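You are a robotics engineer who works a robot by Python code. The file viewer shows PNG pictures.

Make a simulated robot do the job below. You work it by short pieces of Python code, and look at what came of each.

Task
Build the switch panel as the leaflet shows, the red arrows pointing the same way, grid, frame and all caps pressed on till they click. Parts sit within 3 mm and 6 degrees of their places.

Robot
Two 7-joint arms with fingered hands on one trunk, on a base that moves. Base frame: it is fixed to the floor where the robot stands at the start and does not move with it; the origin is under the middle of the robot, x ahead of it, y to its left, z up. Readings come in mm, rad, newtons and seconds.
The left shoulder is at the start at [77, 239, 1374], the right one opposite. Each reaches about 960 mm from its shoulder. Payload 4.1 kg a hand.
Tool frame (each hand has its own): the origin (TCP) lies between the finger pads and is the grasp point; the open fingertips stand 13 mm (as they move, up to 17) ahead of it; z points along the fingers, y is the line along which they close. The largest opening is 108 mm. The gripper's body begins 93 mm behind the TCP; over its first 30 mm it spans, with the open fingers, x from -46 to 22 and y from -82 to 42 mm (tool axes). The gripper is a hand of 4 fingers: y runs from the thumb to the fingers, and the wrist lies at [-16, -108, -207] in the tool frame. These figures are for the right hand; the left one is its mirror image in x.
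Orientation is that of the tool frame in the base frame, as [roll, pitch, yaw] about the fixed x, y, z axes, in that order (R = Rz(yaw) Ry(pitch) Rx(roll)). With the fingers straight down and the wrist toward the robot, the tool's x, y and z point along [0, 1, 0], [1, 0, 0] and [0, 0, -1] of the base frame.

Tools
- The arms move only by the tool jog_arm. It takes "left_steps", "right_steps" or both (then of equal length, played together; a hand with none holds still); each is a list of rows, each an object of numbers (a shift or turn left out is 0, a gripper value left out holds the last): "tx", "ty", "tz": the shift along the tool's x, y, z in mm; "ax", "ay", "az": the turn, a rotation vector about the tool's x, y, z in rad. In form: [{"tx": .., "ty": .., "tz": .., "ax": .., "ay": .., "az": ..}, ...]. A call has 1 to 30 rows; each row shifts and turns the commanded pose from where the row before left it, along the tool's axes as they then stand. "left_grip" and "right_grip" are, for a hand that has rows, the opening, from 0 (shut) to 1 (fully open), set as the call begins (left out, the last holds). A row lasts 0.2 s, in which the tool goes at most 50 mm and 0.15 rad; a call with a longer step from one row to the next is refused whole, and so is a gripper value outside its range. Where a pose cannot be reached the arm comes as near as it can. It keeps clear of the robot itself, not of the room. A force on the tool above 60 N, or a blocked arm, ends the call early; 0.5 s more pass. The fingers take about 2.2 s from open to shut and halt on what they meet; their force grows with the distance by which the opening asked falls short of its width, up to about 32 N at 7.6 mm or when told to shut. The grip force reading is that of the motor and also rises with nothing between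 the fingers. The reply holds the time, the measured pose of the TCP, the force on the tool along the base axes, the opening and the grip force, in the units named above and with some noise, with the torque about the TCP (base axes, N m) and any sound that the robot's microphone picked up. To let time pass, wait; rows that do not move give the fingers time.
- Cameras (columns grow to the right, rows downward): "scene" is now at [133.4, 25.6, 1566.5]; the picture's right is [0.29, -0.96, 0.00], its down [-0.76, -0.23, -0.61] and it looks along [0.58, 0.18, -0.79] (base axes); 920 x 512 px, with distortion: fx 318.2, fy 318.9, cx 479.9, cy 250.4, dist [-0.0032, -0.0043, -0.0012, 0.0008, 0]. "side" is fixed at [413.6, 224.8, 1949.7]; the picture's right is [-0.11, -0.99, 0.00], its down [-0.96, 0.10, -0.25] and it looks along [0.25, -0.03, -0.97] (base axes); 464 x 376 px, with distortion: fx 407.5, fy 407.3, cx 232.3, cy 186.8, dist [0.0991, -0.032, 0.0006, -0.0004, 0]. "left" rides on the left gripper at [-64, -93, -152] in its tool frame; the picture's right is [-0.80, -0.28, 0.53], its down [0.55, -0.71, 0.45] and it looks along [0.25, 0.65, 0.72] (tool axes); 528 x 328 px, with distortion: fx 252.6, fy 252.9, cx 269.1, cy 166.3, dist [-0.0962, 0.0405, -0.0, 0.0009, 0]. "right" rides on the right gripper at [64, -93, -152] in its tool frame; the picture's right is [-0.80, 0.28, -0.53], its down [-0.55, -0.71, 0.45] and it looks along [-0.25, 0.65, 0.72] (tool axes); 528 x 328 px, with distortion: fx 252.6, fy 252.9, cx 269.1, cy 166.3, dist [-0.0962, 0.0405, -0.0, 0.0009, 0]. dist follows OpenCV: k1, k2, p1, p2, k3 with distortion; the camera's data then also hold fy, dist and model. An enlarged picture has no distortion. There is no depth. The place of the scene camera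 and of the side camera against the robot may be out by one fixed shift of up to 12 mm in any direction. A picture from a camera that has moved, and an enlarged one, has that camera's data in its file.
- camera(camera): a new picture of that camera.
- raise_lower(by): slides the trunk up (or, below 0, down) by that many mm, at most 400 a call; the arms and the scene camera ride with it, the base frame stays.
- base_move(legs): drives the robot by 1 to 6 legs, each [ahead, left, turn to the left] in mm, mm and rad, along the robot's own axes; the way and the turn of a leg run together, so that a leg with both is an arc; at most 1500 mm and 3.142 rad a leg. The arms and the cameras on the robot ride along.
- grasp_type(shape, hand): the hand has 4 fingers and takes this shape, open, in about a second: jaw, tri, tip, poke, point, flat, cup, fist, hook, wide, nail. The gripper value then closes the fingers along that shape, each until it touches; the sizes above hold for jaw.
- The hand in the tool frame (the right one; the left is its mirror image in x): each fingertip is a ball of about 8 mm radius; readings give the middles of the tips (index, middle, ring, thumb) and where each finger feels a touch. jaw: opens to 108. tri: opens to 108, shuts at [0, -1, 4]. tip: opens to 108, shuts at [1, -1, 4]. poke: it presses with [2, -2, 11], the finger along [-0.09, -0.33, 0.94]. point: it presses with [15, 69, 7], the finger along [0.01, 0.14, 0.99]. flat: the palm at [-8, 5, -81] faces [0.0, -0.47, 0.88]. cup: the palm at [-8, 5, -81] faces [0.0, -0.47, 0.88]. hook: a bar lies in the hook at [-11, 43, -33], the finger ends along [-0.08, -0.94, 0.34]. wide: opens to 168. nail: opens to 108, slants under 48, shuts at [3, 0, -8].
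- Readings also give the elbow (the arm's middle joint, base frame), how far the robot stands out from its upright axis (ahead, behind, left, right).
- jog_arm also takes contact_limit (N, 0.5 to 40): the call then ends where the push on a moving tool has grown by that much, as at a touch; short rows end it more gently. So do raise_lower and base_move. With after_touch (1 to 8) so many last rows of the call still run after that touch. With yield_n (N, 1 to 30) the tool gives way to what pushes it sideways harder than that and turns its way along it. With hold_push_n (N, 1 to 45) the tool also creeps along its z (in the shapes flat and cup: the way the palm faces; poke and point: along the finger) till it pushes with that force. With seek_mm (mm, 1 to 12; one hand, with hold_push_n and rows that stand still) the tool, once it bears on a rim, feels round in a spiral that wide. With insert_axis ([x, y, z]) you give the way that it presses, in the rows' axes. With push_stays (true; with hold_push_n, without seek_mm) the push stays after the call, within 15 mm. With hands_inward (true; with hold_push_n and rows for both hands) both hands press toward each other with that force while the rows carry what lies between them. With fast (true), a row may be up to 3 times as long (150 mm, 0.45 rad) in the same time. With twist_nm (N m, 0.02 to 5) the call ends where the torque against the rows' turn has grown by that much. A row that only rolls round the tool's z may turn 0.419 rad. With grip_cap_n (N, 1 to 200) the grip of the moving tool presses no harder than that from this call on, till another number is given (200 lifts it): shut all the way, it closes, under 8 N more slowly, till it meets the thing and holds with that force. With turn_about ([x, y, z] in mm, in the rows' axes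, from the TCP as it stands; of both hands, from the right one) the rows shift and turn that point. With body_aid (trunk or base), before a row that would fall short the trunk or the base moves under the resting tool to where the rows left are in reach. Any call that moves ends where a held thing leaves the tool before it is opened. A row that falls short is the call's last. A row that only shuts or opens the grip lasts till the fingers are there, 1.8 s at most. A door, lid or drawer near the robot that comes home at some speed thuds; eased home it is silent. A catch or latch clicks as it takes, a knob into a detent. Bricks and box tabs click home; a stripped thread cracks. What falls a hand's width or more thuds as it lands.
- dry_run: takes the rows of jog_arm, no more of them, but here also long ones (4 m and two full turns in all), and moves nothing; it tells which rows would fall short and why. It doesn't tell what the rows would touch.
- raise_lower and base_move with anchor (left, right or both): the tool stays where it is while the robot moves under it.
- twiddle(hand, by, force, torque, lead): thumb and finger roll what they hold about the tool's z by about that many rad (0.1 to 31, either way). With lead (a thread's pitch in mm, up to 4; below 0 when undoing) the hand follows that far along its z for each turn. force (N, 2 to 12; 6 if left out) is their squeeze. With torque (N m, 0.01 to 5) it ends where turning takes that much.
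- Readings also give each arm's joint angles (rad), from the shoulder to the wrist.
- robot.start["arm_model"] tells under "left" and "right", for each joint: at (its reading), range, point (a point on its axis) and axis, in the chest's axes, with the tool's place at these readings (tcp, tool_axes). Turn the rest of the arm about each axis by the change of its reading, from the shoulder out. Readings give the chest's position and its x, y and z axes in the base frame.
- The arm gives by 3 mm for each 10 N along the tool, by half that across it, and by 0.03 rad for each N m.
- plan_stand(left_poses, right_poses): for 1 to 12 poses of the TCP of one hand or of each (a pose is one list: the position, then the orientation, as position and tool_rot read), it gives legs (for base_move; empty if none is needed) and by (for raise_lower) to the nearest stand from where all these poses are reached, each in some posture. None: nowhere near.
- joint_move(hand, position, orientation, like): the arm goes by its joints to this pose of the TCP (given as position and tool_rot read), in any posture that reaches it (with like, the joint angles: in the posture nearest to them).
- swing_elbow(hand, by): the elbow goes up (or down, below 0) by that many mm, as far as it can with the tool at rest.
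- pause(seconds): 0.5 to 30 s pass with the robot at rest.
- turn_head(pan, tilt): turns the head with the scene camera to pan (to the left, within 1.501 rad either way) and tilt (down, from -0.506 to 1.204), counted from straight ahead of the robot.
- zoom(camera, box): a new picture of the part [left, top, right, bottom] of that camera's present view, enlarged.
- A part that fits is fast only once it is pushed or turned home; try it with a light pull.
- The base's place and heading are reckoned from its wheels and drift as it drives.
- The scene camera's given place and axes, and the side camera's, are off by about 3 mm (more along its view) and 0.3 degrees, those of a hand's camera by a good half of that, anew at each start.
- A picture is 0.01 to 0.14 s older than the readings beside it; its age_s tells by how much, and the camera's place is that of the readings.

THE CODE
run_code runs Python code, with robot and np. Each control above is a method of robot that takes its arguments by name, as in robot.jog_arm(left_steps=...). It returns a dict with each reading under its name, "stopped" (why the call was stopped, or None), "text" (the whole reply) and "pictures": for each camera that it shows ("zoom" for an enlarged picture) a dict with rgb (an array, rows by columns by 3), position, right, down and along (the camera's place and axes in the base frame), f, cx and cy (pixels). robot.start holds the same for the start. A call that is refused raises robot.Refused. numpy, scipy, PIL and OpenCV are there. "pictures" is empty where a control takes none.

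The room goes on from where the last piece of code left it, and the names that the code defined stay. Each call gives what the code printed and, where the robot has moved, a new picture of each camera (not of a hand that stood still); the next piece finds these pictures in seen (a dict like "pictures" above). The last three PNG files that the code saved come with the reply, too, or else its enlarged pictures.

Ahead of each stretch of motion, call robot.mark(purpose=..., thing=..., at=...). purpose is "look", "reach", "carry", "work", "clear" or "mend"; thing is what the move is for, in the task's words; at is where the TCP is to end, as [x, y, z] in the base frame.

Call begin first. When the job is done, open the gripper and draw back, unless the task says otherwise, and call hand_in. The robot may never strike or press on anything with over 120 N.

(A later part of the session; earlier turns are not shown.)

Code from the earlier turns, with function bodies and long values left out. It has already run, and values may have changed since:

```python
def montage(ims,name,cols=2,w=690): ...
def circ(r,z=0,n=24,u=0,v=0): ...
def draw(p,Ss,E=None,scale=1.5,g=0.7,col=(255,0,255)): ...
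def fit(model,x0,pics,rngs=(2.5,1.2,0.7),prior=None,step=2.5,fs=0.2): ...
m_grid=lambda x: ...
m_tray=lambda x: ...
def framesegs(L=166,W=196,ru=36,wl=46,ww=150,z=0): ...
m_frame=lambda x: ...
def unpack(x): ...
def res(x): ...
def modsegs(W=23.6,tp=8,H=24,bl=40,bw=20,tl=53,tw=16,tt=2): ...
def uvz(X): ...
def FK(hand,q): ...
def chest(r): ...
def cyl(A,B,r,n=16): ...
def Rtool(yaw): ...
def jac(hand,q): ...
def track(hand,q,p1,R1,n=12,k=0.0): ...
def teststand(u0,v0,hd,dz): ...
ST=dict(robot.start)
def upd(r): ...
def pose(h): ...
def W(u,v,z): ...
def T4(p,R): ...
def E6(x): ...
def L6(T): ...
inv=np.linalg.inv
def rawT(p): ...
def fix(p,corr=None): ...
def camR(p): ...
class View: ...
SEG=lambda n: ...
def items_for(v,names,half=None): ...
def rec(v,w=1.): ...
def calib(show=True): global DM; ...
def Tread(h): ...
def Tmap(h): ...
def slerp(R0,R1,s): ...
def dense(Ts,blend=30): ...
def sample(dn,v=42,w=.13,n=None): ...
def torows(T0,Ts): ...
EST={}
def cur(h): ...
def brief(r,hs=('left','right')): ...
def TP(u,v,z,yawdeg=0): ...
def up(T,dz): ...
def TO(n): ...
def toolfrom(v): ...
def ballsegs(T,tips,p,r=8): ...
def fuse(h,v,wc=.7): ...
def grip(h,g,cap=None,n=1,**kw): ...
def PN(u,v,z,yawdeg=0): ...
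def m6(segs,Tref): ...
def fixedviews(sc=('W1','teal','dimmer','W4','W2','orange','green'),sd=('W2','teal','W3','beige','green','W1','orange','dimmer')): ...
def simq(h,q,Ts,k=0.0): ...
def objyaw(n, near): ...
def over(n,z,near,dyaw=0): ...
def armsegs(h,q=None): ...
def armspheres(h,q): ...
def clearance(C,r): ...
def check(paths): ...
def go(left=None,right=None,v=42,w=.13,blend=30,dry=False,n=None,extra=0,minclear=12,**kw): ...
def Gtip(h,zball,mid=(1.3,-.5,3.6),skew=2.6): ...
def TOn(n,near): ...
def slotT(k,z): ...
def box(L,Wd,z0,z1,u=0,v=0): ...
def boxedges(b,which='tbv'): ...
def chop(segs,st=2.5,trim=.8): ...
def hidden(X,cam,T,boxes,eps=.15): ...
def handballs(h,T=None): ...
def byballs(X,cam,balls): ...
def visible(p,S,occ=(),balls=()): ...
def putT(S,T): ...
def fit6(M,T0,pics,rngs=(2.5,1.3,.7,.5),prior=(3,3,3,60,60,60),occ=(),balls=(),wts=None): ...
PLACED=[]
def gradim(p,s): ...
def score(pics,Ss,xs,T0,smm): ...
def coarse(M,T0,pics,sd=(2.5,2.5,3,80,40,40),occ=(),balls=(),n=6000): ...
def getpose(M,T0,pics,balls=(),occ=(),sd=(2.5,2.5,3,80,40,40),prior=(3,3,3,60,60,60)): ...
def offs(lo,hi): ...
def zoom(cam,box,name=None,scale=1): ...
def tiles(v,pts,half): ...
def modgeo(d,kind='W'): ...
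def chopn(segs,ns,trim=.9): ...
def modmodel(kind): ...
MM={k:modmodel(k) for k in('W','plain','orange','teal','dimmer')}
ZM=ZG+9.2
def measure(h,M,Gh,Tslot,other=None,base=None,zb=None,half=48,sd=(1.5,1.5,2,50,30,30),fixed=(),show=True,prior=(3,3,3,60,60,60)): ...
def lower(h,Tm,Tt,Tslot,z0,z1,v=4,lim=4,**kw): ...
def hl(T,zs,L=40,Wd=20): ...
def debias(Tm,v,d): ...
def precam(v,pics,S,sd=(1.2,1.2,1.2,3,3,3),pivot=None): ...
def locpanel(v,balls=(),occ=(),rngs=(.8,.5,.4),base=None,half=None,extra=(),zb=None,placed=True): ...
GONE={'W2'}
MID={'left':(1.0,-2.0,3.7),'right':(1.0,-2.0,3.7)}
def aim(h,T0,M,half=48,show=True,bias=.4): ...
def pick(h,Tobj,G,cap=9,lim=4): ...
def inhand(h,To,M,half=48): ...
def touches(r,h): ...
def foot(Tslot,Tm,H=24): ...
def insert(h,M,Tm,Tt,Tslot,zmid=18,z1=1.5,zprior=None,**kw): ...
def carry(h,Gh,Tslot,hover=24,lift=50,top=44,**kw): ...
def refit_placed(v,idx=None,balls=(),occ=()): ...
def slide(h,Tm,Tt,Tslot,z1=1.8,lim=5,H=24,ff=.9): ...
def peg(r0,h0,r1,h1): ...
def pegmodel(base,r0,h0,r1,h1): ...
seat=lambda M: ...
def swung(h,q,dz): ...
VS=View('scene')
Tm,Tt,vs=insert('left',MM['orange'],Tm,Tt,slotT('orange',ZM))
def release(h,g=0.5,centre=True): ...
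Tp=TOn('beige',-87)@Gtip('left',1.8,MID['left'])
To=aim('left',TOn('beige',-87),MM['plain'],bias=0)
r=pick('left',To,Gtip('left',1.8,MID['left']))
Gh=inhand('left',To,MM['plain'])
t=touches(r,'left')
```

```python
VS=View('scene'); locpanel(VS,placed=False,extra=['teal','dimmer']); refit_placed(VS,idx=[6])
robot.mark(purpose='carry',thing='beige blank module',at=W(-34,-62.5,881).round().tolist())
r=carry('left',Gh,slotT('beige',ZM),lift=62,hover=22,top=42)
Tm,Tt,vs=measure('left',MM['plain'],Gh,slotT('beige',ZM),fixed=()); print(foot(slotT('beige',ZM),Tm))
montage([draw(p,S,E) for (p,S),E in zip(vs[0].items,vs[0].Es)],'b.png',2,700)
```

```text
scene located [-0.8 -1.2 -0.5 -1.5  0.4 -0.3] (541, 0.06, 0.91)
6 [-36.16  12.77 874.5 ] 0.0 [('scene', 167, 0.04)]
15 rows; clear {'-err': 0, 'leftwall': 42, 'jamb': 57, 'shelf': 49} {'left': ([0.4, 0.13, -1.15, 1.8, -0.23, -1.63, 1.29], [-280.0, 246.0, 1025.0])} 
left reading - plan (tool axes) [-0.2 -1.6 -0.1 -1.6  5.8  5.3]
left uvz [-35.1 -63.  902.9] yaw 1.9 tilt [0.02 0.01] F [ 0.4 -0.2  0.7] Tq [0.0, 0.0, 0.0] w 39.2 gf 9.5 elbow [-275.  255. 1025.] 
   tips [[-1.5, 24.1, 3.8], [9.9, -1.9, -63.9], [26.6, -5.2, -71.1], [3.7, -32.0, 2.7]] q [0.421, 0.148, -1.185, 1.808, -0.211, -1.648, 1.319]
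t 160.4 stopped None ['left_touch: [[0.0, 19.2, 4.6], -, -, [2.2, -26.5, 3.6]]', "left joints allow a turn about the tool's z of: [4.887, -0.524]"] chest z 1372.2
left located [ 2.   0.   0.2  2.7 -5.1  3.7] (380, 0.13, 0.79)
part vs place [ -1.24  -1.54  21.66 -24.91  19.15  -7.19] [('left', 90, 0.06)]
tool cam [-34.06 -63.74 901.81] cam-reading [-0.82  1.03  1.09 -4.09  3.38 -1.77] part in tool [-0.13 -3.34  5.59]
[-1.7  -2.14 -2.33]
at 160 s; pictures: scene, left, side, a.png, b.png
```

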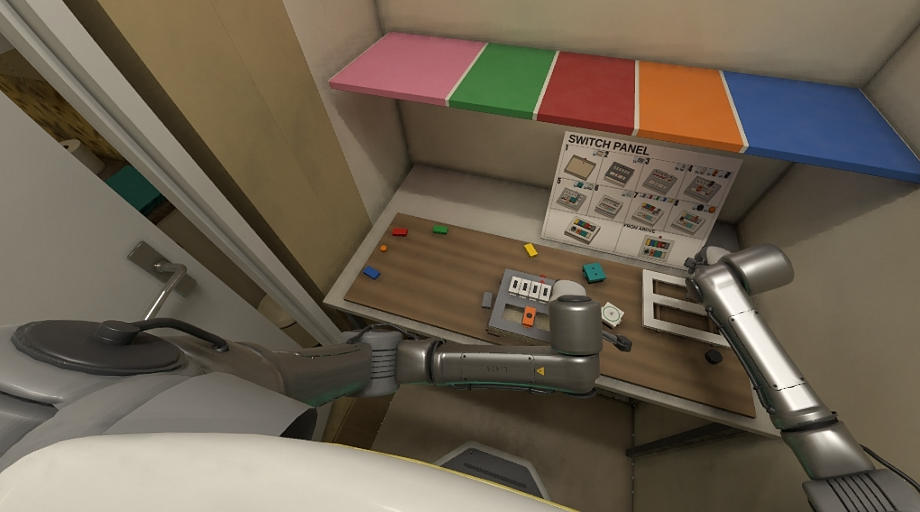

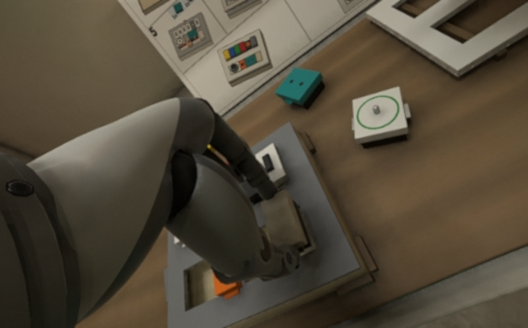

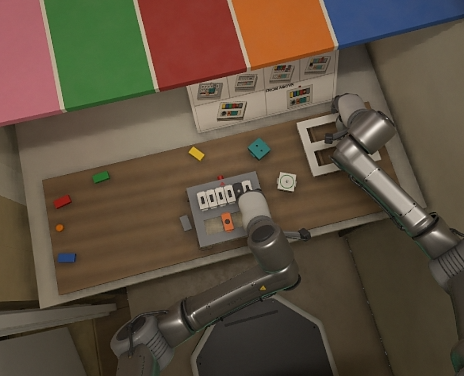

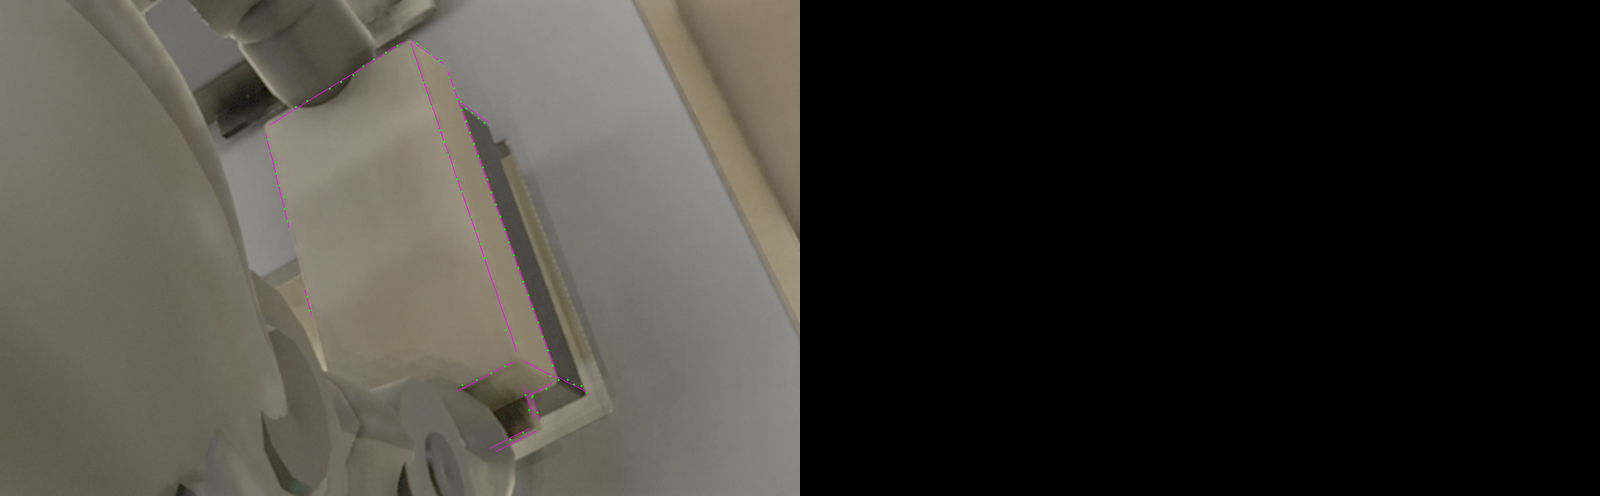

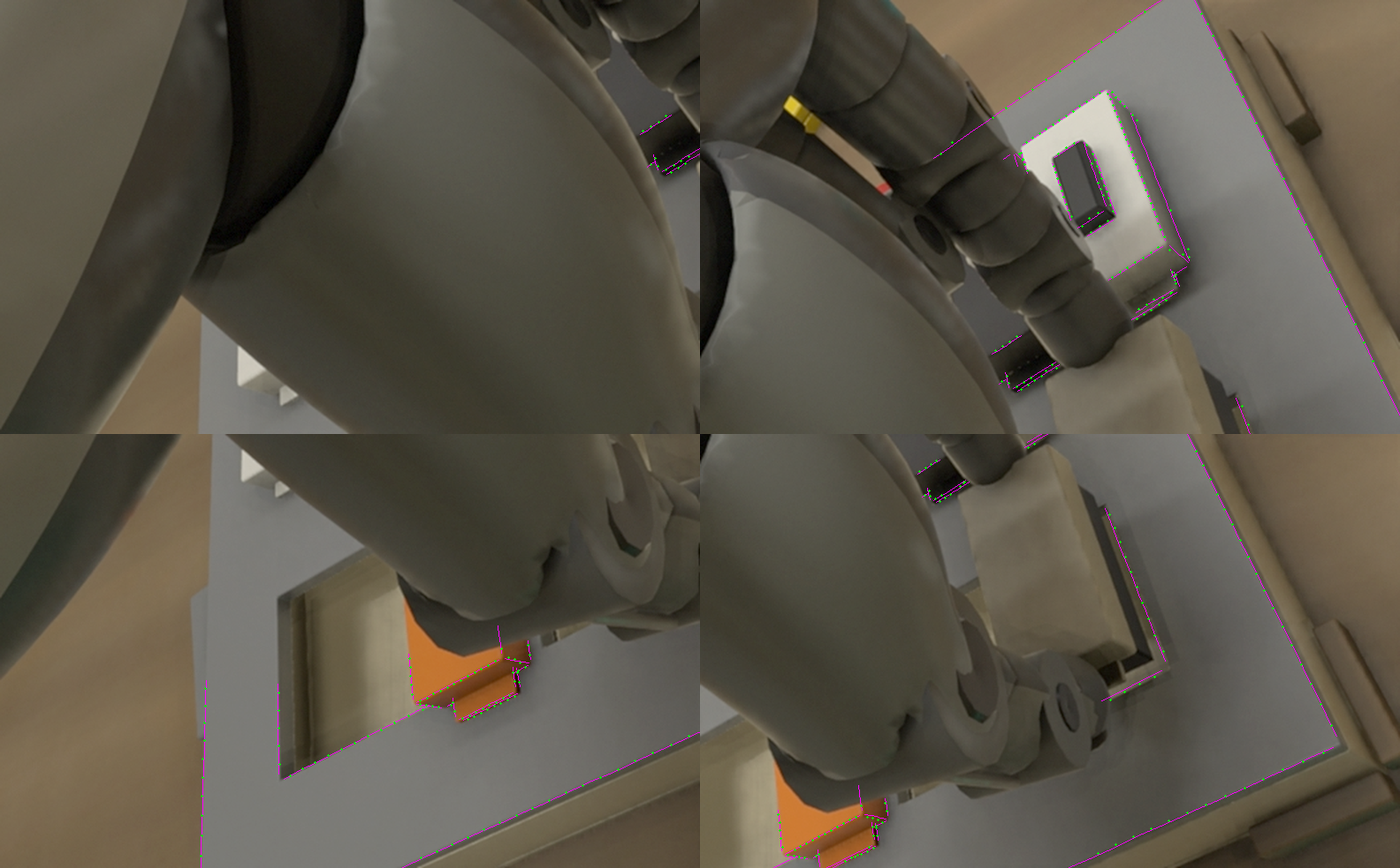

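```python
Tm,Tt,vs=insert('left',MM['plain'],debias(Tm,vs[0],.5),Tt,slotT('beige',ZM))
r=slide('left',Tm,Tt,slotT('beige',ZM),ff=.3)
```

```text
left reading - plan (tool axes) [ 2.4 -1.9  1.2  5.2 -5.5  1.2]
left uvz [-35.1 -60.1 897.4] yaw 2.3 tilt [0.04 0.03] F [ 0.4 -0.3 -0.9] Tq [0.0, 0.01, 0.01] w 39.2 gf 9.1 elbow [-273.  254. 1028.] 
   tips [[-1.5, 24.1, 3.8], [9.9, -1.9, -63.9], [26.6, -5.2, -71.1], [3.7, -32.0, 2.7]] q [0.429, 0.152, -1.211, 1.792, -0.232, -1.655, 1.34]
t 161.9 stopped None ['left_touch: [[-0.8, 18.8, 4.6], -, -, [1.8, -26.2, 2.0]]', "left joints allow a turn about the tool's z of: [5.061, -0.524]"] chest z 1372.3
left located [ 1.4  1.4  0.4  3.1 -7.   3.1] (398, 0.12, 0.82)
part vs place [-0.44  0.4  17.96 10.71  1.7   0.11] [('left', 92, 0.08)]
tool cam [-33.62 -61.9  898.28] cam-reading [-1.8   1.46 -0.89 -7.23  2.79 -1.1 ] part in tool [-0.15 -3.11  5.69]
foot [-0.4   0.72 -6.16] rot [10.71  1.7   0.11]
left reading - plan (tool axes) [-0.  -1.8  0.1  8.3 -4.8  0. ]
left uvz [-34.8 -62.6 882.1] yaw 2.4 tilt [0.03 0.03] F [-1.4  0.6  1.1] Tq [-0.02, -0.04, 0.02] w 37.8 gf 9.3 elbow [-277.  254. 1025.] 
   tips [[-1.5, 24.1, 3.8], [9.9, -1.9, -63.9], [26.6, -5.2, -71.1], [3.7, -32.0, 2.7]] q [0.419, 0.15, -1.218, 1.751, -0.243, -1.613, 1.356]
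t 163.6 stopped None ['left_touch: [[0.1, 19.7, 3.8], -, -, [3.4, -25.8, 2.2]]', "left joints allow a turn about the tool's z of: [4.887, -0.524]"] chest z 1372.3
went down 15.3 of 16.0
at 164 s; pictures: scene, left, side, a.png
```

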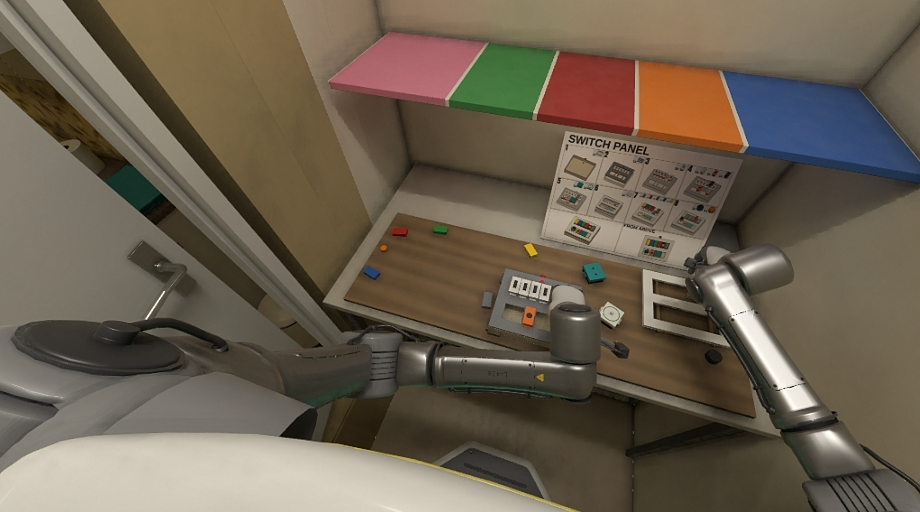

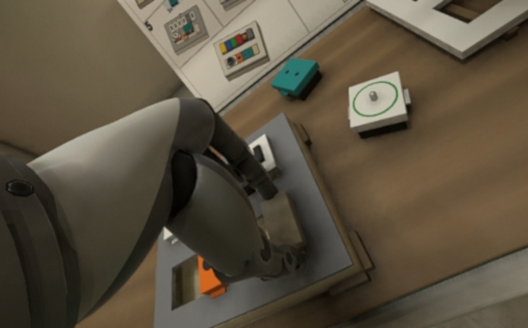

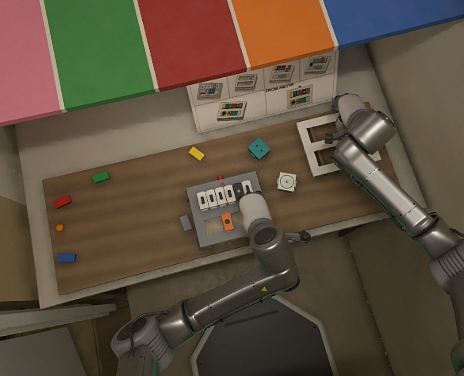

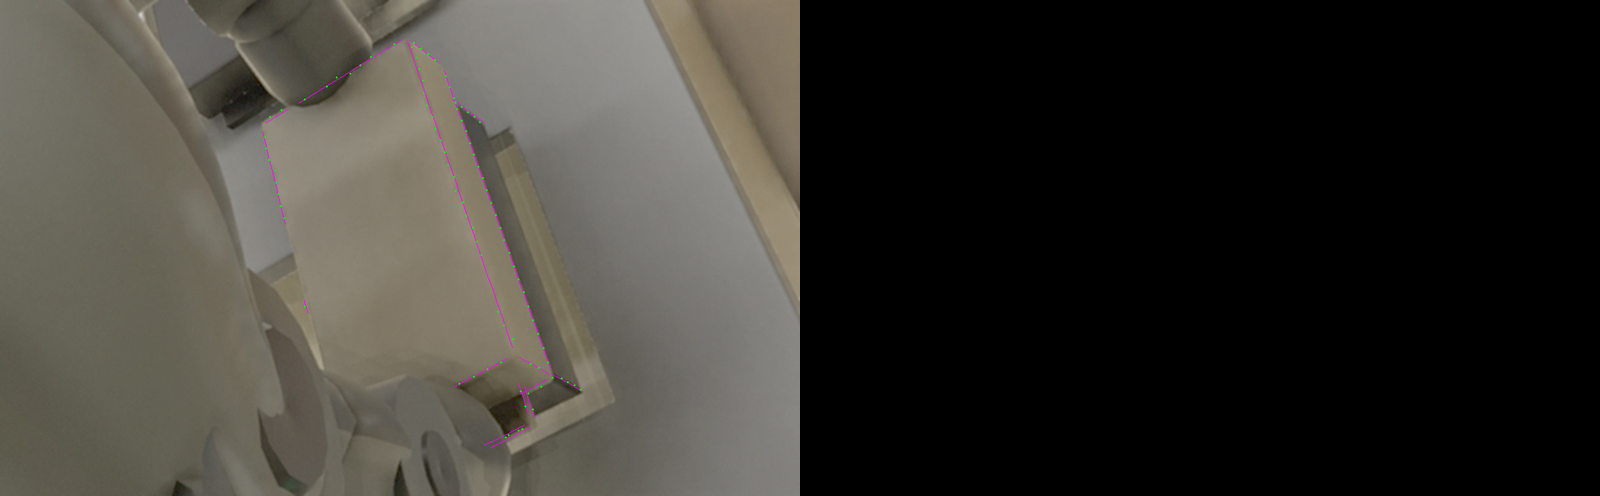

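```python
robot.mark(purpose='clear',thing='beige blank module',at=up(cur('left'),25)[:3,3].round().tolist())
r=release('left',.5); GONE.add('beige'); PLACED.append((slotT('beige',ZM),seat(MM['plain'])))
Tp=TOn('teal',-63)@Gtip('left',1.8,MID['left'])
robot.mark(purpose='reach',thing='teal socket module',at=Tp[:3,3].round().tolist())
r=go(left=[up(cur('left'),30),up(Tp,46),up(Tp,22)],blend=[12,12],extra=1,left_grip=.56)
To=aim('left',TOn('teal',-63),MM['teal'],bias=0,half=58)
assert np.linalg.norm(L6(inv(TOn('teal',-63))@To)[:3])<3.5
r=pick('left',To,Gtip('left',1.8,MID['left']),cap=11)
Gh=inhand('left',To,MM['teal'],half=58); t=touches(r,'left'); print(t)
```

```text
left uvz [-37.  -63.1 883.9] yaw 2.4 tilt [0.04 0.03] F [-0.1  0.3 -0.1] Tq [0.01, 0.01, -0.01] w 56.4 gf 0.0 elbow [-277.  254. 1025.] 
   tips [[-0.4, 35.4, 5.0], [8.7, -4.3, -52.1], [27.4, -8.1, -59.4], [2.8, -35.1, 2.5]] q [0.415, 0.148, -1.222, 1.756, -0.248, -1.618, 1.356]
t 165.3 stopped None ["left joints allow a turn about the tool's z of: [5.061, -0.524]"] chest z 1372.3
12 rows; clear {'-err': 0, 'shelf': 72, 'leaflet0': 77, 'leaflet1': 73} {'left': ([0.98, 0.2, -1.25, 1.18, 0.93, -0.73, 0.13], [-110.0, 227.0, 1168.0])} 
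left reading - plan (tool axes) [ 1.7 -0.2  0.8  6.1  1.9 -1.1]
left uvz [ 148.  -127.8  882.7] yaw -60.3 tilt [-0.    0.01] F [-0.6 -0.4 -1.2] Tq [-0.03, 0.01, 0.0] w 61.3 gf 0.0 elbow [-113.  231. 1166.] 
   tips [[-0.7, 38.8, 4.6], [8.8, -3.5, -50.8], [27.4, -8.1, -59.4], [3.5, -38.2, 3.0]] q [0.97, 0.206, -1.248, 1.189, 0.908, -0.74, 0.143]
t 168.2 stopped None ["left joints allow a turn about the tool's z of: [0.698, -1.571]"] chest z 1374.3
part seen - map [ 0.1 -0.   0.3 -0.8 17.3  4.9] [('left', 145, 0.06)] cam-reading [ 0.8  0.1  0.2  2.8 -1.7 -3.3]
left reading - plan (tool axes) [-1.7 -0.2  1.1 -1.1 -0.1  3.8]
left uvz [ 145.1 -129.7  860.7] yaw -60.3 tilt [ 0. -0.] F [ 0.4 -0.2 -1.3] Tq [0.01, -0.02, -0.02] w 61.3 gf 0.1 elbow [-116.  225. 1159.] 
   tips [[-0.7, 38.8, 4.6], [8.8, -3.5, -50.8], [27.4, -8.1, -59.4], [3.5, -38.2, 3.0]] q [0.949, 0.176, -1.257, 1.131, 0.908, -0.696, 0.115]
t 169.6 stopped None ["left joints allow a turn about the tool's z of: [0.524, -1.396]"] chest z 1374.3
left uvz [ 145.1 -129.4  861. ] yaw -60.2 tilt [-0.  0.] F [-0.5  0.6  0.9] Tq [0.03, -0.02, -0.04] w 39.0 gf 10.9 elbow [-116.  225. 1159.] 
   tips [[0.3, 24.9, 3.4], [8.4, -2.1, -56.3], [27.3, -6.4, -64.2], [3.8, -31.9, 3.2]] q [0.949, 0.178, -1.257, 1.133, 0.906, -0.696, 0.117]
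t 171.3 stopped None ['left_mean force: [0.14, 0.16, 0.17]', 'left_touch: [[0.2, 19.8, 5.2], -, -, [2.2, -26.0, 3.8]]', 'right_mean force: [0.18, 0.1, -0.11]', "left joints allow a turn about the tool's z of: [0.524, -1.396]"] chest z 1374.3
moved by the grip [-0.3 -0.5 -1.2 -0.9 23.7 -4. ] part in tool [ 1.3  -2.75  5.54] [('left', 117, 0.05)]
[[0.2, 19.8, 5.2], None, None, [2.2, -26.0, 3.8]]
at 171 s; pictures: scene, left, side, b.png
```

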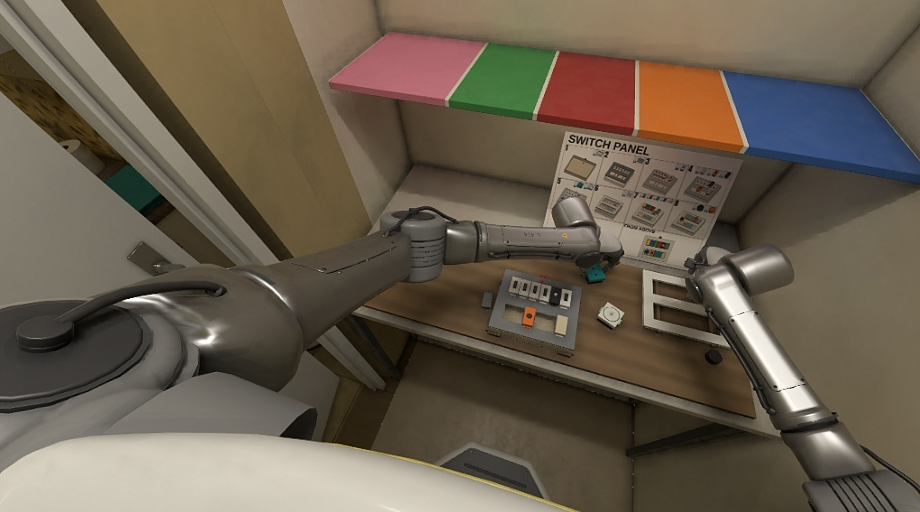

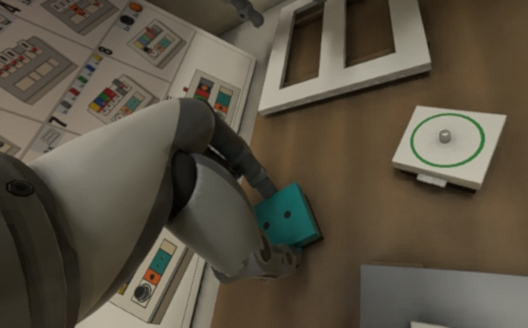

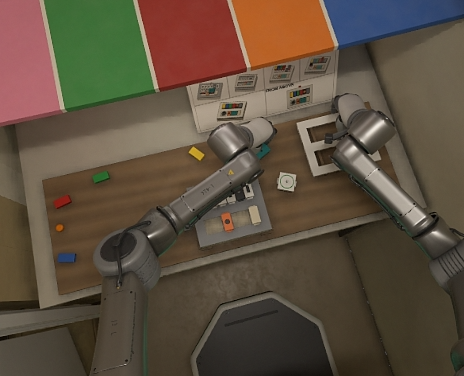

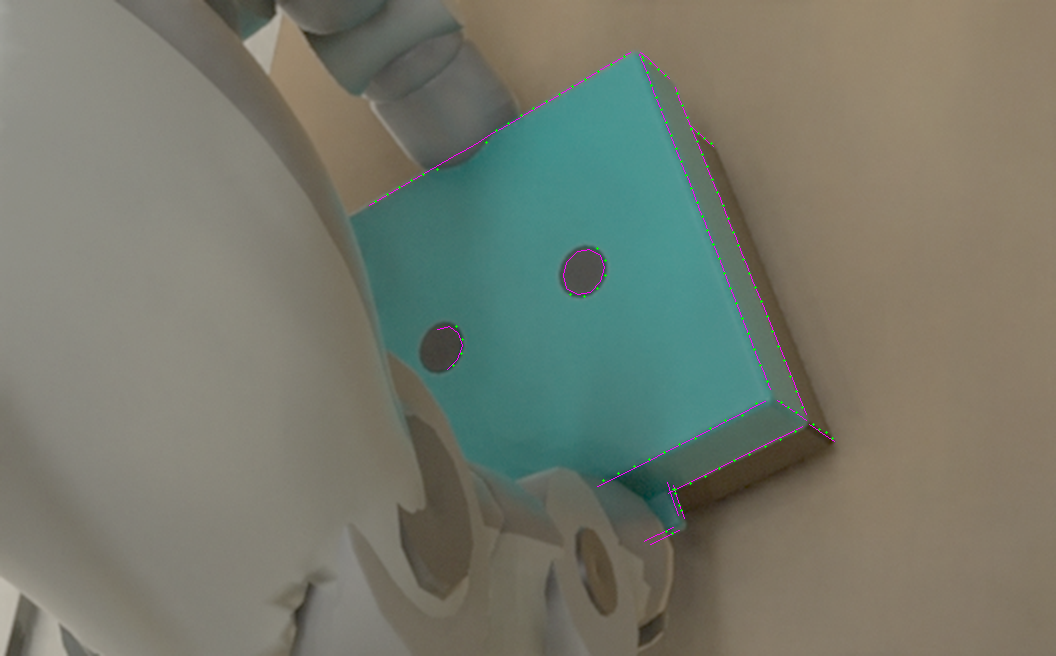

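```python
MM['teal']['S']=np.concatenate([MM['teal']['S'][:-20],np.array(circ(2.85,0.2,14,0,9.5)+circ(2.85,0.2,14,0,-9.5))])
VS=View('scene'); locpanel(VS,placed=False,extra=['dimmer']); refit_placed(VS,idx=[6,7])
Gh=inhand('left',To,MM['teal'],half=58)
robot.mark(purpose='carry',thing='teal socket module',at=W(-34,-25,881).round().tolist())
r=carry('left',Gh,slotT('teal',ZM),lift=62,hover=27,top=44)
Tm,Tt,vs=measure('left',MM['teal'],Gh,slotT('teal',ZM),half=58); print(foot(slotT('teal',ZM),Tm))
```

```text
scene located [-0.4 -0.4 -0.8 -0.6 -0.1 -0.2] (474, 0.06, 0.97)
6 [-36.22  12.76 874.5 ] 0.1 [('scene', 167, 0.04)]
7 [-36.24 -62.27 874.5 ] -0.6 [('scene', 139, 0.07)]
moved by the grip [-0.6 -0.7 -0.6  1.2 30.2 -2.7] part in tool [ 1.16 -3.02  4.94] [('left', 130, 0.05)]
12 rows; clear {'-err': 0, 'shelf': 62, 'leaflet0': 71, 'leaflet1': 70, 'leaflet2': 79} {'left': ([0.4, 0.24, -1.17, 1.88, -0.21, -1.63, 1.32], [-278.0, 286.0, 1031.0])} 
left reading - plan (tool axes) [ 0.3 -2.4  0.  -0.7 -2.2  2.6]
left uvz [-35.5 -25.7 906.4] yaw 2.7 tilt [ 0.03 -0.01] F [-0.6 -0.9 -1. ] Tq [-0.02, 0.01, 0.01] w 38.4 gf 10.6 elbow [-274.  294. 1034.] 
   tips [[-0.4, 24.3, 3.7], [9.3, -1.2, -62.2], [27.8, -3.5, -71.4], [2.3, -30.2, 2.7]] q [0.414, 0.253, -1.19, 1.902, -0.194, -1.642, 1.347]
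t 174.4 stopped None ['left_touch: [[-0.1, 19.9, 5.7], -, -, [2.1, -25.5, 2.0]]', "left joints allow a turn about the tool's z of: [5.934, -0.698]"] chest z 1373.1
left located [ 0.8  0.4  1.4 -0.8 -0.1  1.6] (882, 0.14, 0.69)
part vs place [ 0.48  0.41 26.38 11.3   1.78  1.8 ] [('left', 124, 0.05)]
tool cam [-33.42 -25.7  906.94] cam-reading [-0.08  2.12 -0.45  0.31  2.62 -0.79] part in tool [ 1.34 -2.26  5.99]
[0.44 0.68 2.38]
at 174 s; pictures: scene, left, side, b.png, a.png
```

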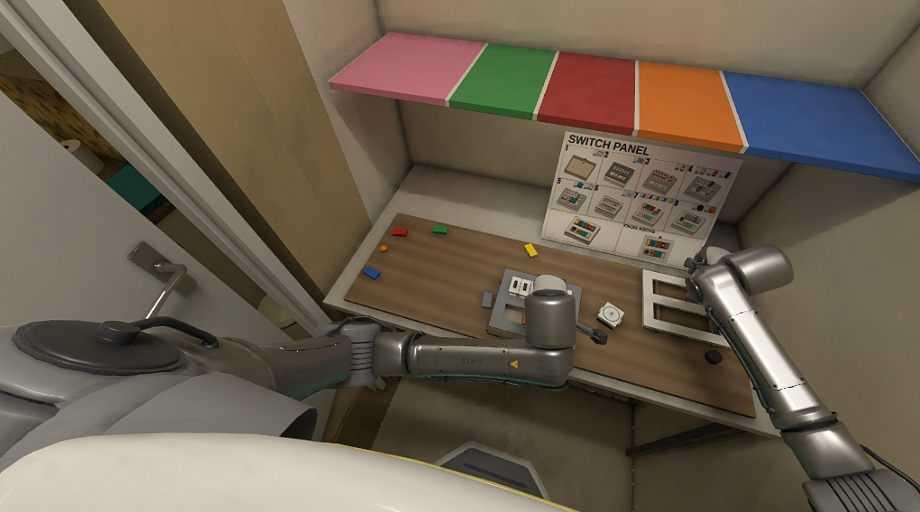

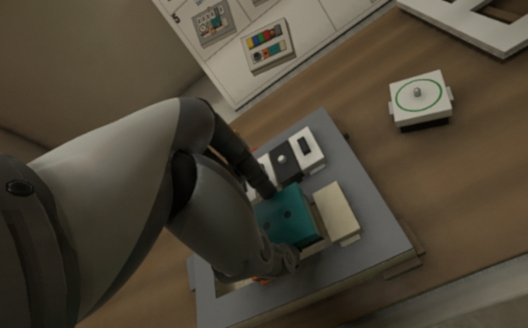

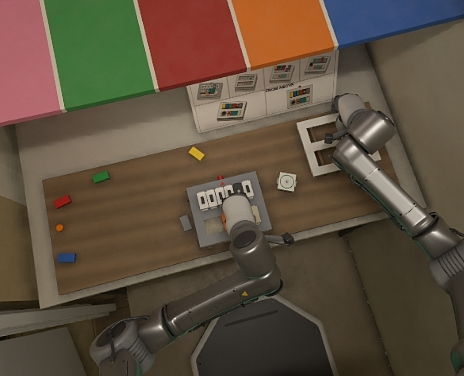

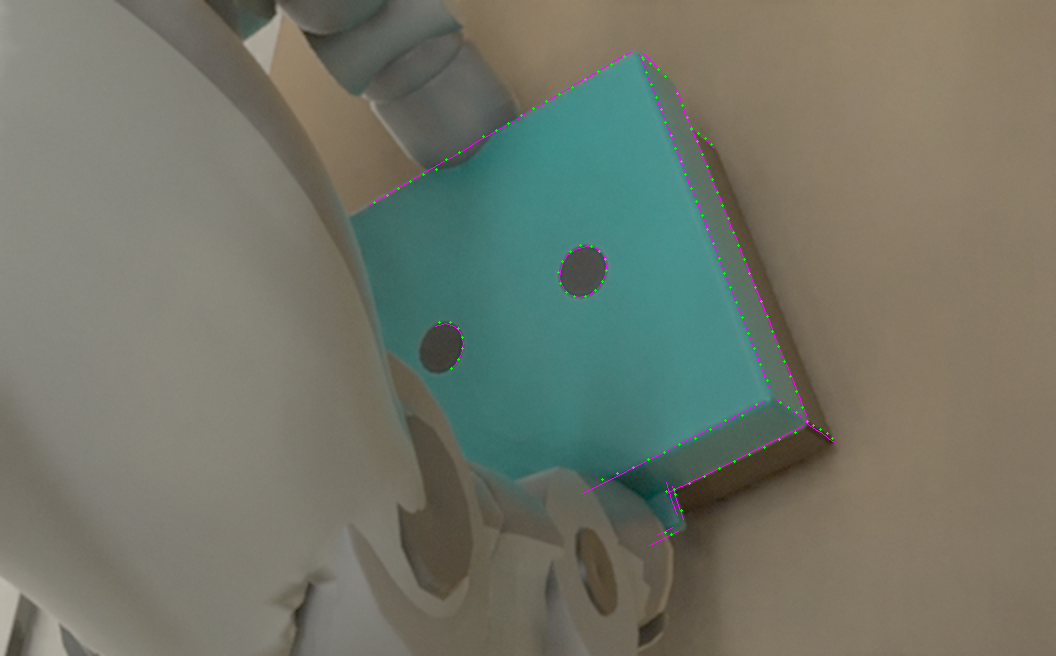

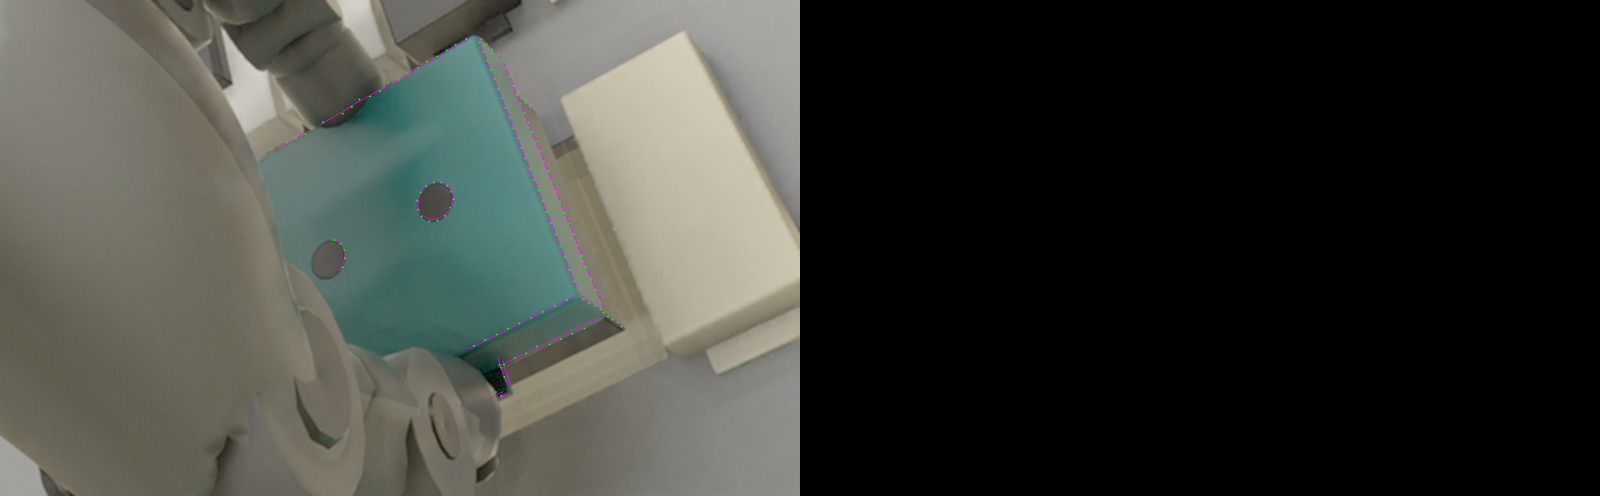

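```python
rec(vs[0])
r=slide('left',debias(Tm,vs[0],-.3),Tt,slotT('teal',ZM),ff=.4)
```

```text
left reading - plan (tool axes) [ 0.5 -1.9 -0.2 -0.3 -2.6  0.8]
left uvz [-35.2 -25.7 882.2] yaw 2.7 tilt [ 0.03 -0.01] F [-0.3  0.3  0.2] Tq [0.0, -0.02, 0.01] w 38.4 gf 10.9 elbow [-283.  293. 1031.] 
   tips [[-0.4, 24.3, 3.7], [9.3, -1.2, -62.2], [27.8, -3.5, -71.4], [2.3, -30.2, 2.7]] q [0.394, 0.253, -1.204, 1.845, -0.215, -1.58, 1.367]
t 176.3 stopped None ['left_touch: [[-0.1, 20.2, 4.2], -, -, [1.1, -25.5, 2.9]]', "left joints allow a turn about the tool's z of: [1.745, -0.873]"] chest z 1373.1
went down 24.2 of 24.8
at 176 s; pictures: scene, left, side
```

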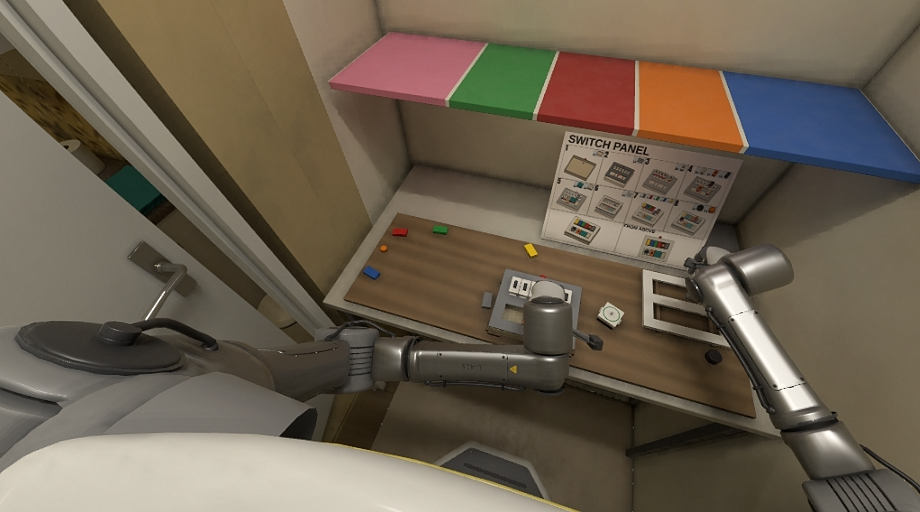

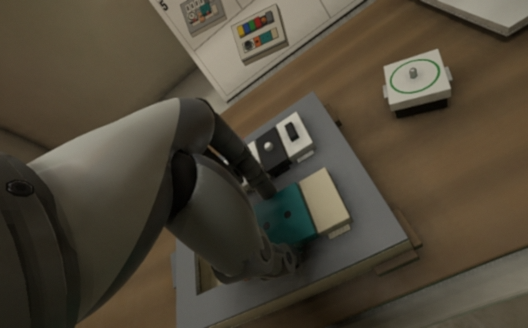

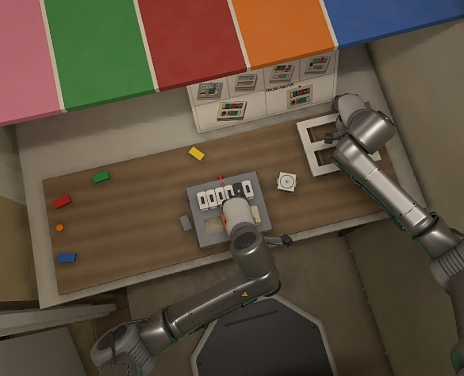

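```python
robot.mark(purpose='clear',thing='teal socket module',at=up(cur('left'),25)[:3,3].round().tolist())
r=release('left',.5); GONE.add('teal'); PLACED.append((slotT('teal',ZM),seat(MM['teal'])))
Tp=TOn('dimmer',-115)@Gtip('left',1.8,MID['left'])
robot.mark(purpose='reach',thing='dimmer module',at=Tp[:3,3].round().tolist())
r=go(left=[up(cur('left'),30),up(Tp,46),up(Tp,27)],blend=[12,12],extra=1,left_grip=.56)
To=aim('left',TOn('dimmer',-115),MM['dimmer'],bias=0,half=58)
v=View('left'); p=v.z(To[:3,3],45); p2=v.z(To[:3,3]+[0,0,4],14)
mr=lambda x: putT(np.array(circ(x[0],.2,48)+circ(x[1],.2,48)),To@T4([x[2],x[3],0],np.eye(3)))
x,Es,st=fit(mr,[18.6,17.2,0,0],[p],rngs=(.9,.6,.4),step=5); print(x,st); ring=x
montage([draw(p,mr(x),Es[0],scale=2),draw(p2,putT(peg(3,6.5,1.8,8.2),To),scale=2)],'a.png',2,900)
```

```text
left uvz [-36.5 -26.  882.2] yaw 2.6 tilt [ 0.03 -0.01] F [ 0.6 -0.2  0.6] Tq [-0.03, -0.01, -0.01] w 55.8 gf 0.0 elbow [-275.  292. 1032.] 
   tips [[0.1, 35.1, 5.6], [9.5, -3.3, -51.2], [26.9, -7.4, -59.9], [2.9, -35.8, 3.5]] q [0.4, 0.258, -1.215, 1.848, -0.211, -1.583, 1.377]
t 178.4 stopped None ["left joints allow a turn about the tool's z of: [1.745, -0.873]"] chest z 1375.0
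19 rows; clear {'-err': 0, 'arms': 43} {'left': ([1.12, 0.15, -1.37, 1.18, 1.67, -0.89, -0.93], [-87.0, 190.0, 1213.0])} 
left reading - plan (tool axes) [-0.1 -1.3 -1.1 -0.6  5.1 -1.5]
left uvz [  32.  -174.7  889.6] yaw -112.3 tilt [ 0.01 -0.  ] F [-0.2  0.8 -0.1] Tq [0.0, -0.02, -0.01] w 61.8 gf 0.1 elbow [ -79.  198. 1222.] 
   tips [[0.4, 36.9, 4.6], [9.5, -3.3, -51.2], [26.9, -7.4, -59.9], [3.7, -37.8, 3.2]] q [1.162, 0.166, -1.422, 1.216, 1.707, -0.843, -0.908]
t 182.6 stopped None ["left joints allow a turn about the tool's z of: [0.524, -0.349]"] chest z 1373.5
part seen - map [ 1.3 -1.3  0.2  0.8  1.1 -1.2] [('left', 144, 0.05)] cam-reading [ 0.8  1.  -1.2 -3.4 -2.4 -0.6]
[19.45 17.56  0.19  0.15] [('left', 96, 0.04)]
at 183 s; pictures: scene, left, side, b.png, a.png
```

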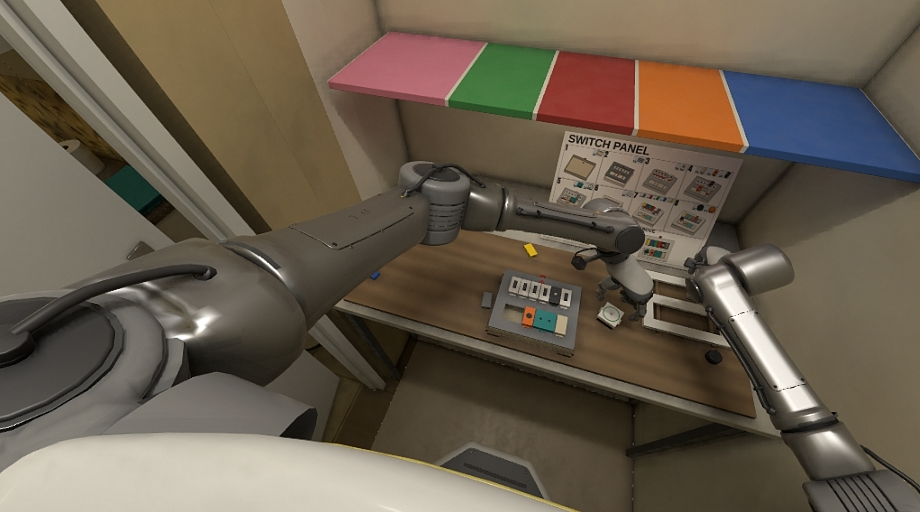

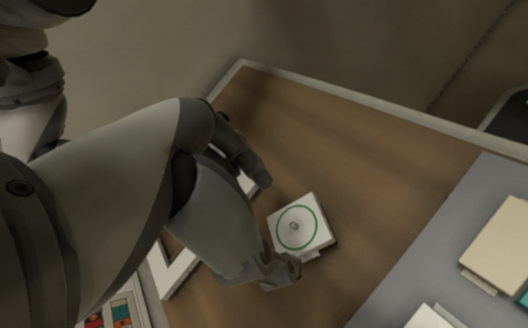

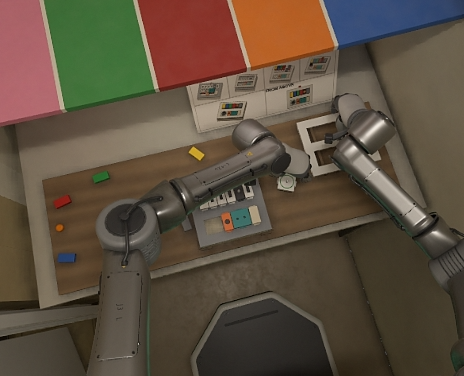

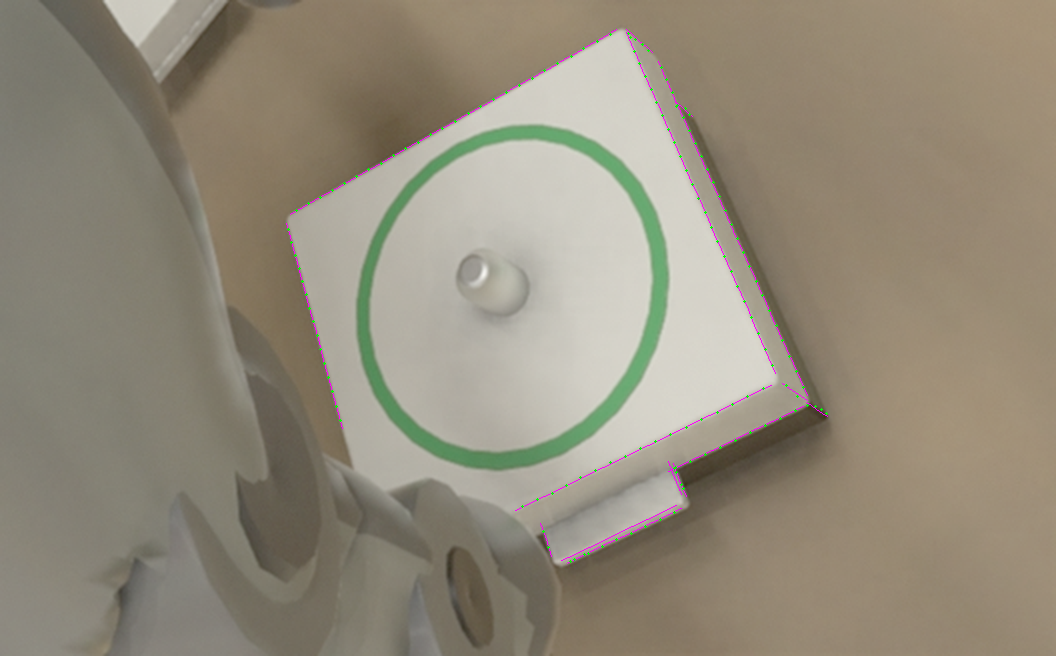

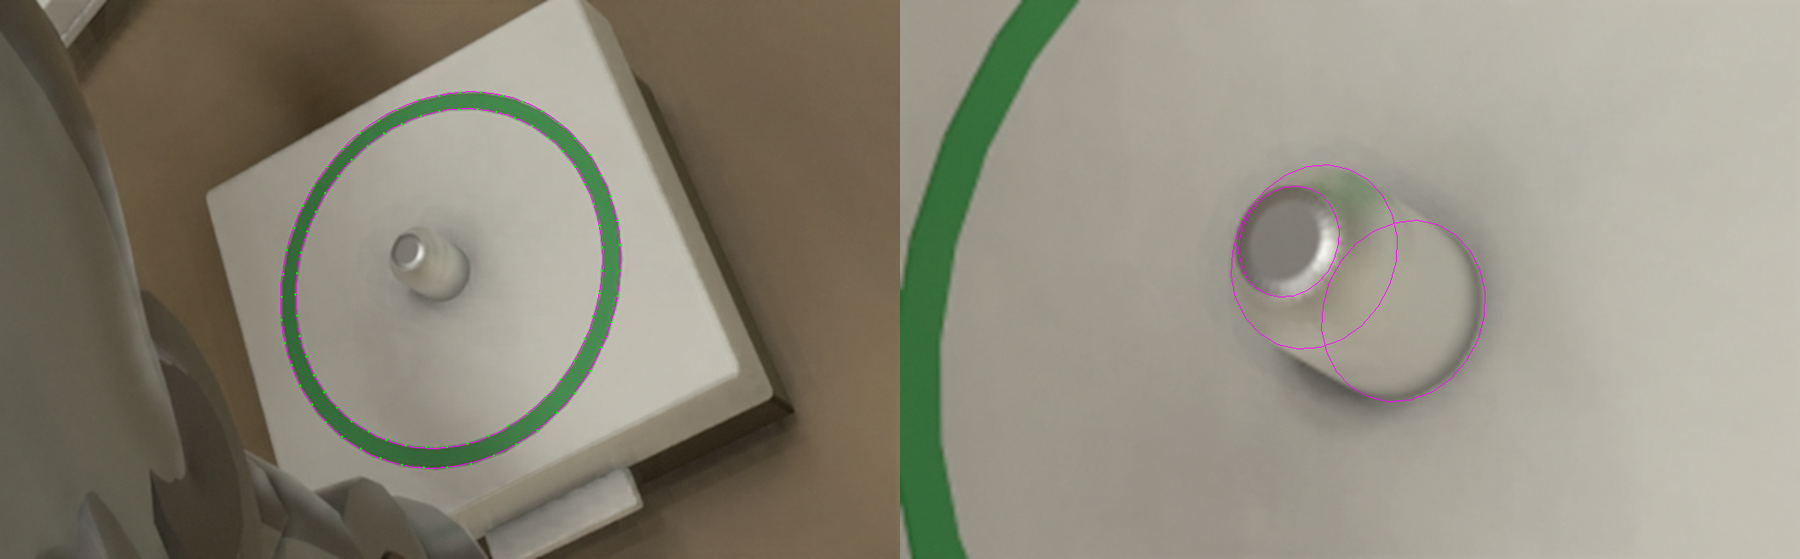

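```python
MM['dimmer']=dict(S=np.concatenate([MM['dimmer']['S'],np.array(circ(19.45,.3,48)+circ(17.56,.3,48)+circ(1.75,8.2,10))]),B=MM['dimmer']['B']+[box(4.6,4.6,0,6.5)])
VS=View('scene'); locpanel(VS,placed=False); refit_placed(VS,idx=[6,7,8])
r=pick('left',To,Gtip('left',1.8,MID['left']),cap=11)
Gh=inhand('left',To,MM['dimmer'],half=58); t=touches(r,'left'); print(t)
assert t and t[0] and t[3] and t[0][1]-t[3][1]<48
robot.mark(purpose='carry',thing='dimmer module',at=W(-34,50,881).round().tolist())
r=carry('left',Gh,slotT('dimmer',ZM),lift=60,hover=26,top=44)
Tm,Tt,vs=measure('left',MM['dimmer'],Gh,slotT('dimmer',ZM),half=58); print(foot(slotT('dimmer',ZM),Tm))
```

```text
scene located [ 1.6  0.8 -1.1  0.9 -2.2  0. ] (354, 0.06, 0.96)
6 [-36.26  12.67 874.5 ] 0.1 [('scene', 167, 0.04)]
7 [-36.26 -62.31 874.5 ] -0.6 [('scene', 142, 0.06)]
8 [-35.65 -24.85 874.5 ] -0.2 [('scene', 203, 0.09)]
left reading - plan (tool axes) [-2.   0.4  1.   6.6 -0.9 -2.7]
left uvz [  27.9 -176.2  860.7] yaw -112.3 tilt [0.   0.01] F [-0.4  0.6  0.3] Tq [-0.02, 0.02, 0.03] w 61.8 gf 0.0 elbow [ -90.  183. 1206.] 
   tips [[0.4, 36.9, 4.6], [9.5, -3.3, -51.2], [26.9, -7.4, -59.9], [3.7, -37.8, 3.2]] q [1.133, 0.12, -1.443, 1.129, 1.717, -0.829, -0.965]
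t 184.4 stopped None ["left joints allow a turn about the tool's z of: [0.349, -0.349]"] chest z 1373.4
left uvz [  28.  -176.2  861. ] yaw -112.3 tilt [0.   0.01] F [ 0.8 -0.4  1.2] Tq [-0.03, 0.0, -0.01] w 40.8 gf 8.8 elbow [ -90.  183. 1206.] 
   tips [[0.2, 24.8, 4.1], [9.0, -3.1, -55.3], [26.9, -8.4, -63.8], [2.6, -30.8, 2.6]] q [1.131, 0.12, -1.443, 1.131, 1.719, -0.827, -0.965]
t 186.2 stopped None ['left_mean force: [0.16, -0.38, 0.54]', 'left_touch: [[0.0, 20.0, 5.9], -, -, [1.6, -25.0, 3.3]]', 'right_mean force: [-0.08, 0.01, 0.07]', "left joints allow a turn about the tool's z of: [0.349, -0.349]"] chest z 1373.4
moved by the grip [-1.7  1.1  0.7  2.8 24.6 11.5] part in tool [ 1.89 -2.78  4.15] [('left', 170, 0.05)]
[[0.0, 20.0, 5.9], None, None, [1.6, -25.0, 3.3]]
19 rows; clear {'-err': 0, 'shelf': 74, 'arms': 35} {'left': ([0.37, 0.44, -1.15, 2.02, -0.13, -1.57, 1.33], [-286.0, 361.0, 1048.0])} 
left reading - plan (tool axes) [-1.2 -0.8  1.6 -1.4  1.7  5.6]
left uvz [-34.   47.1 903.1] yaw 1.9 tilt [ 0.02 -0.  ] F [ 1.2  0.2 -1.5] Tq [0.0, 0.01, 0.01] w 38.9 gf 11.0 elbow [-263.  380. 1063.] 
   tips [[-1.1, 23.7, 4.2], [9.4, -1.9, -63.3], [28.6, -3.4, -71.3], [2.8, -32.0, 3.5]] q [0.447, 0.49, -1.236, 2.04, -0.093, -1.576, 1.429]
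t 190.4 stopped None ['left_touch: [[-1.2, 20.3, 5.2], -, -, [2.3, -26.1, 2.9]]', "left joints allow a turn about the tool's z of: [1.745, -1.047]"] chest z 1372.9
left located [-1.3  0.1  0.3 -0.1  1.7 -1.7] (2453, 0.13, 0.77)
part vs place [  0.48  -0.9   25.04  -3.41  12.44 -19.77] [('left', 172, 0.05)]
tool cam [-32.16  47.89 904.08] cam-reading [ 0.68  1.91 -0.94  0.03 -2.56 -0.99] part in tool [ 1.46 -3.45  4.46]
[ 0.18 -0.98  1.04]
at 190 s; pictures: scene, left, side, b.png, a.png
```

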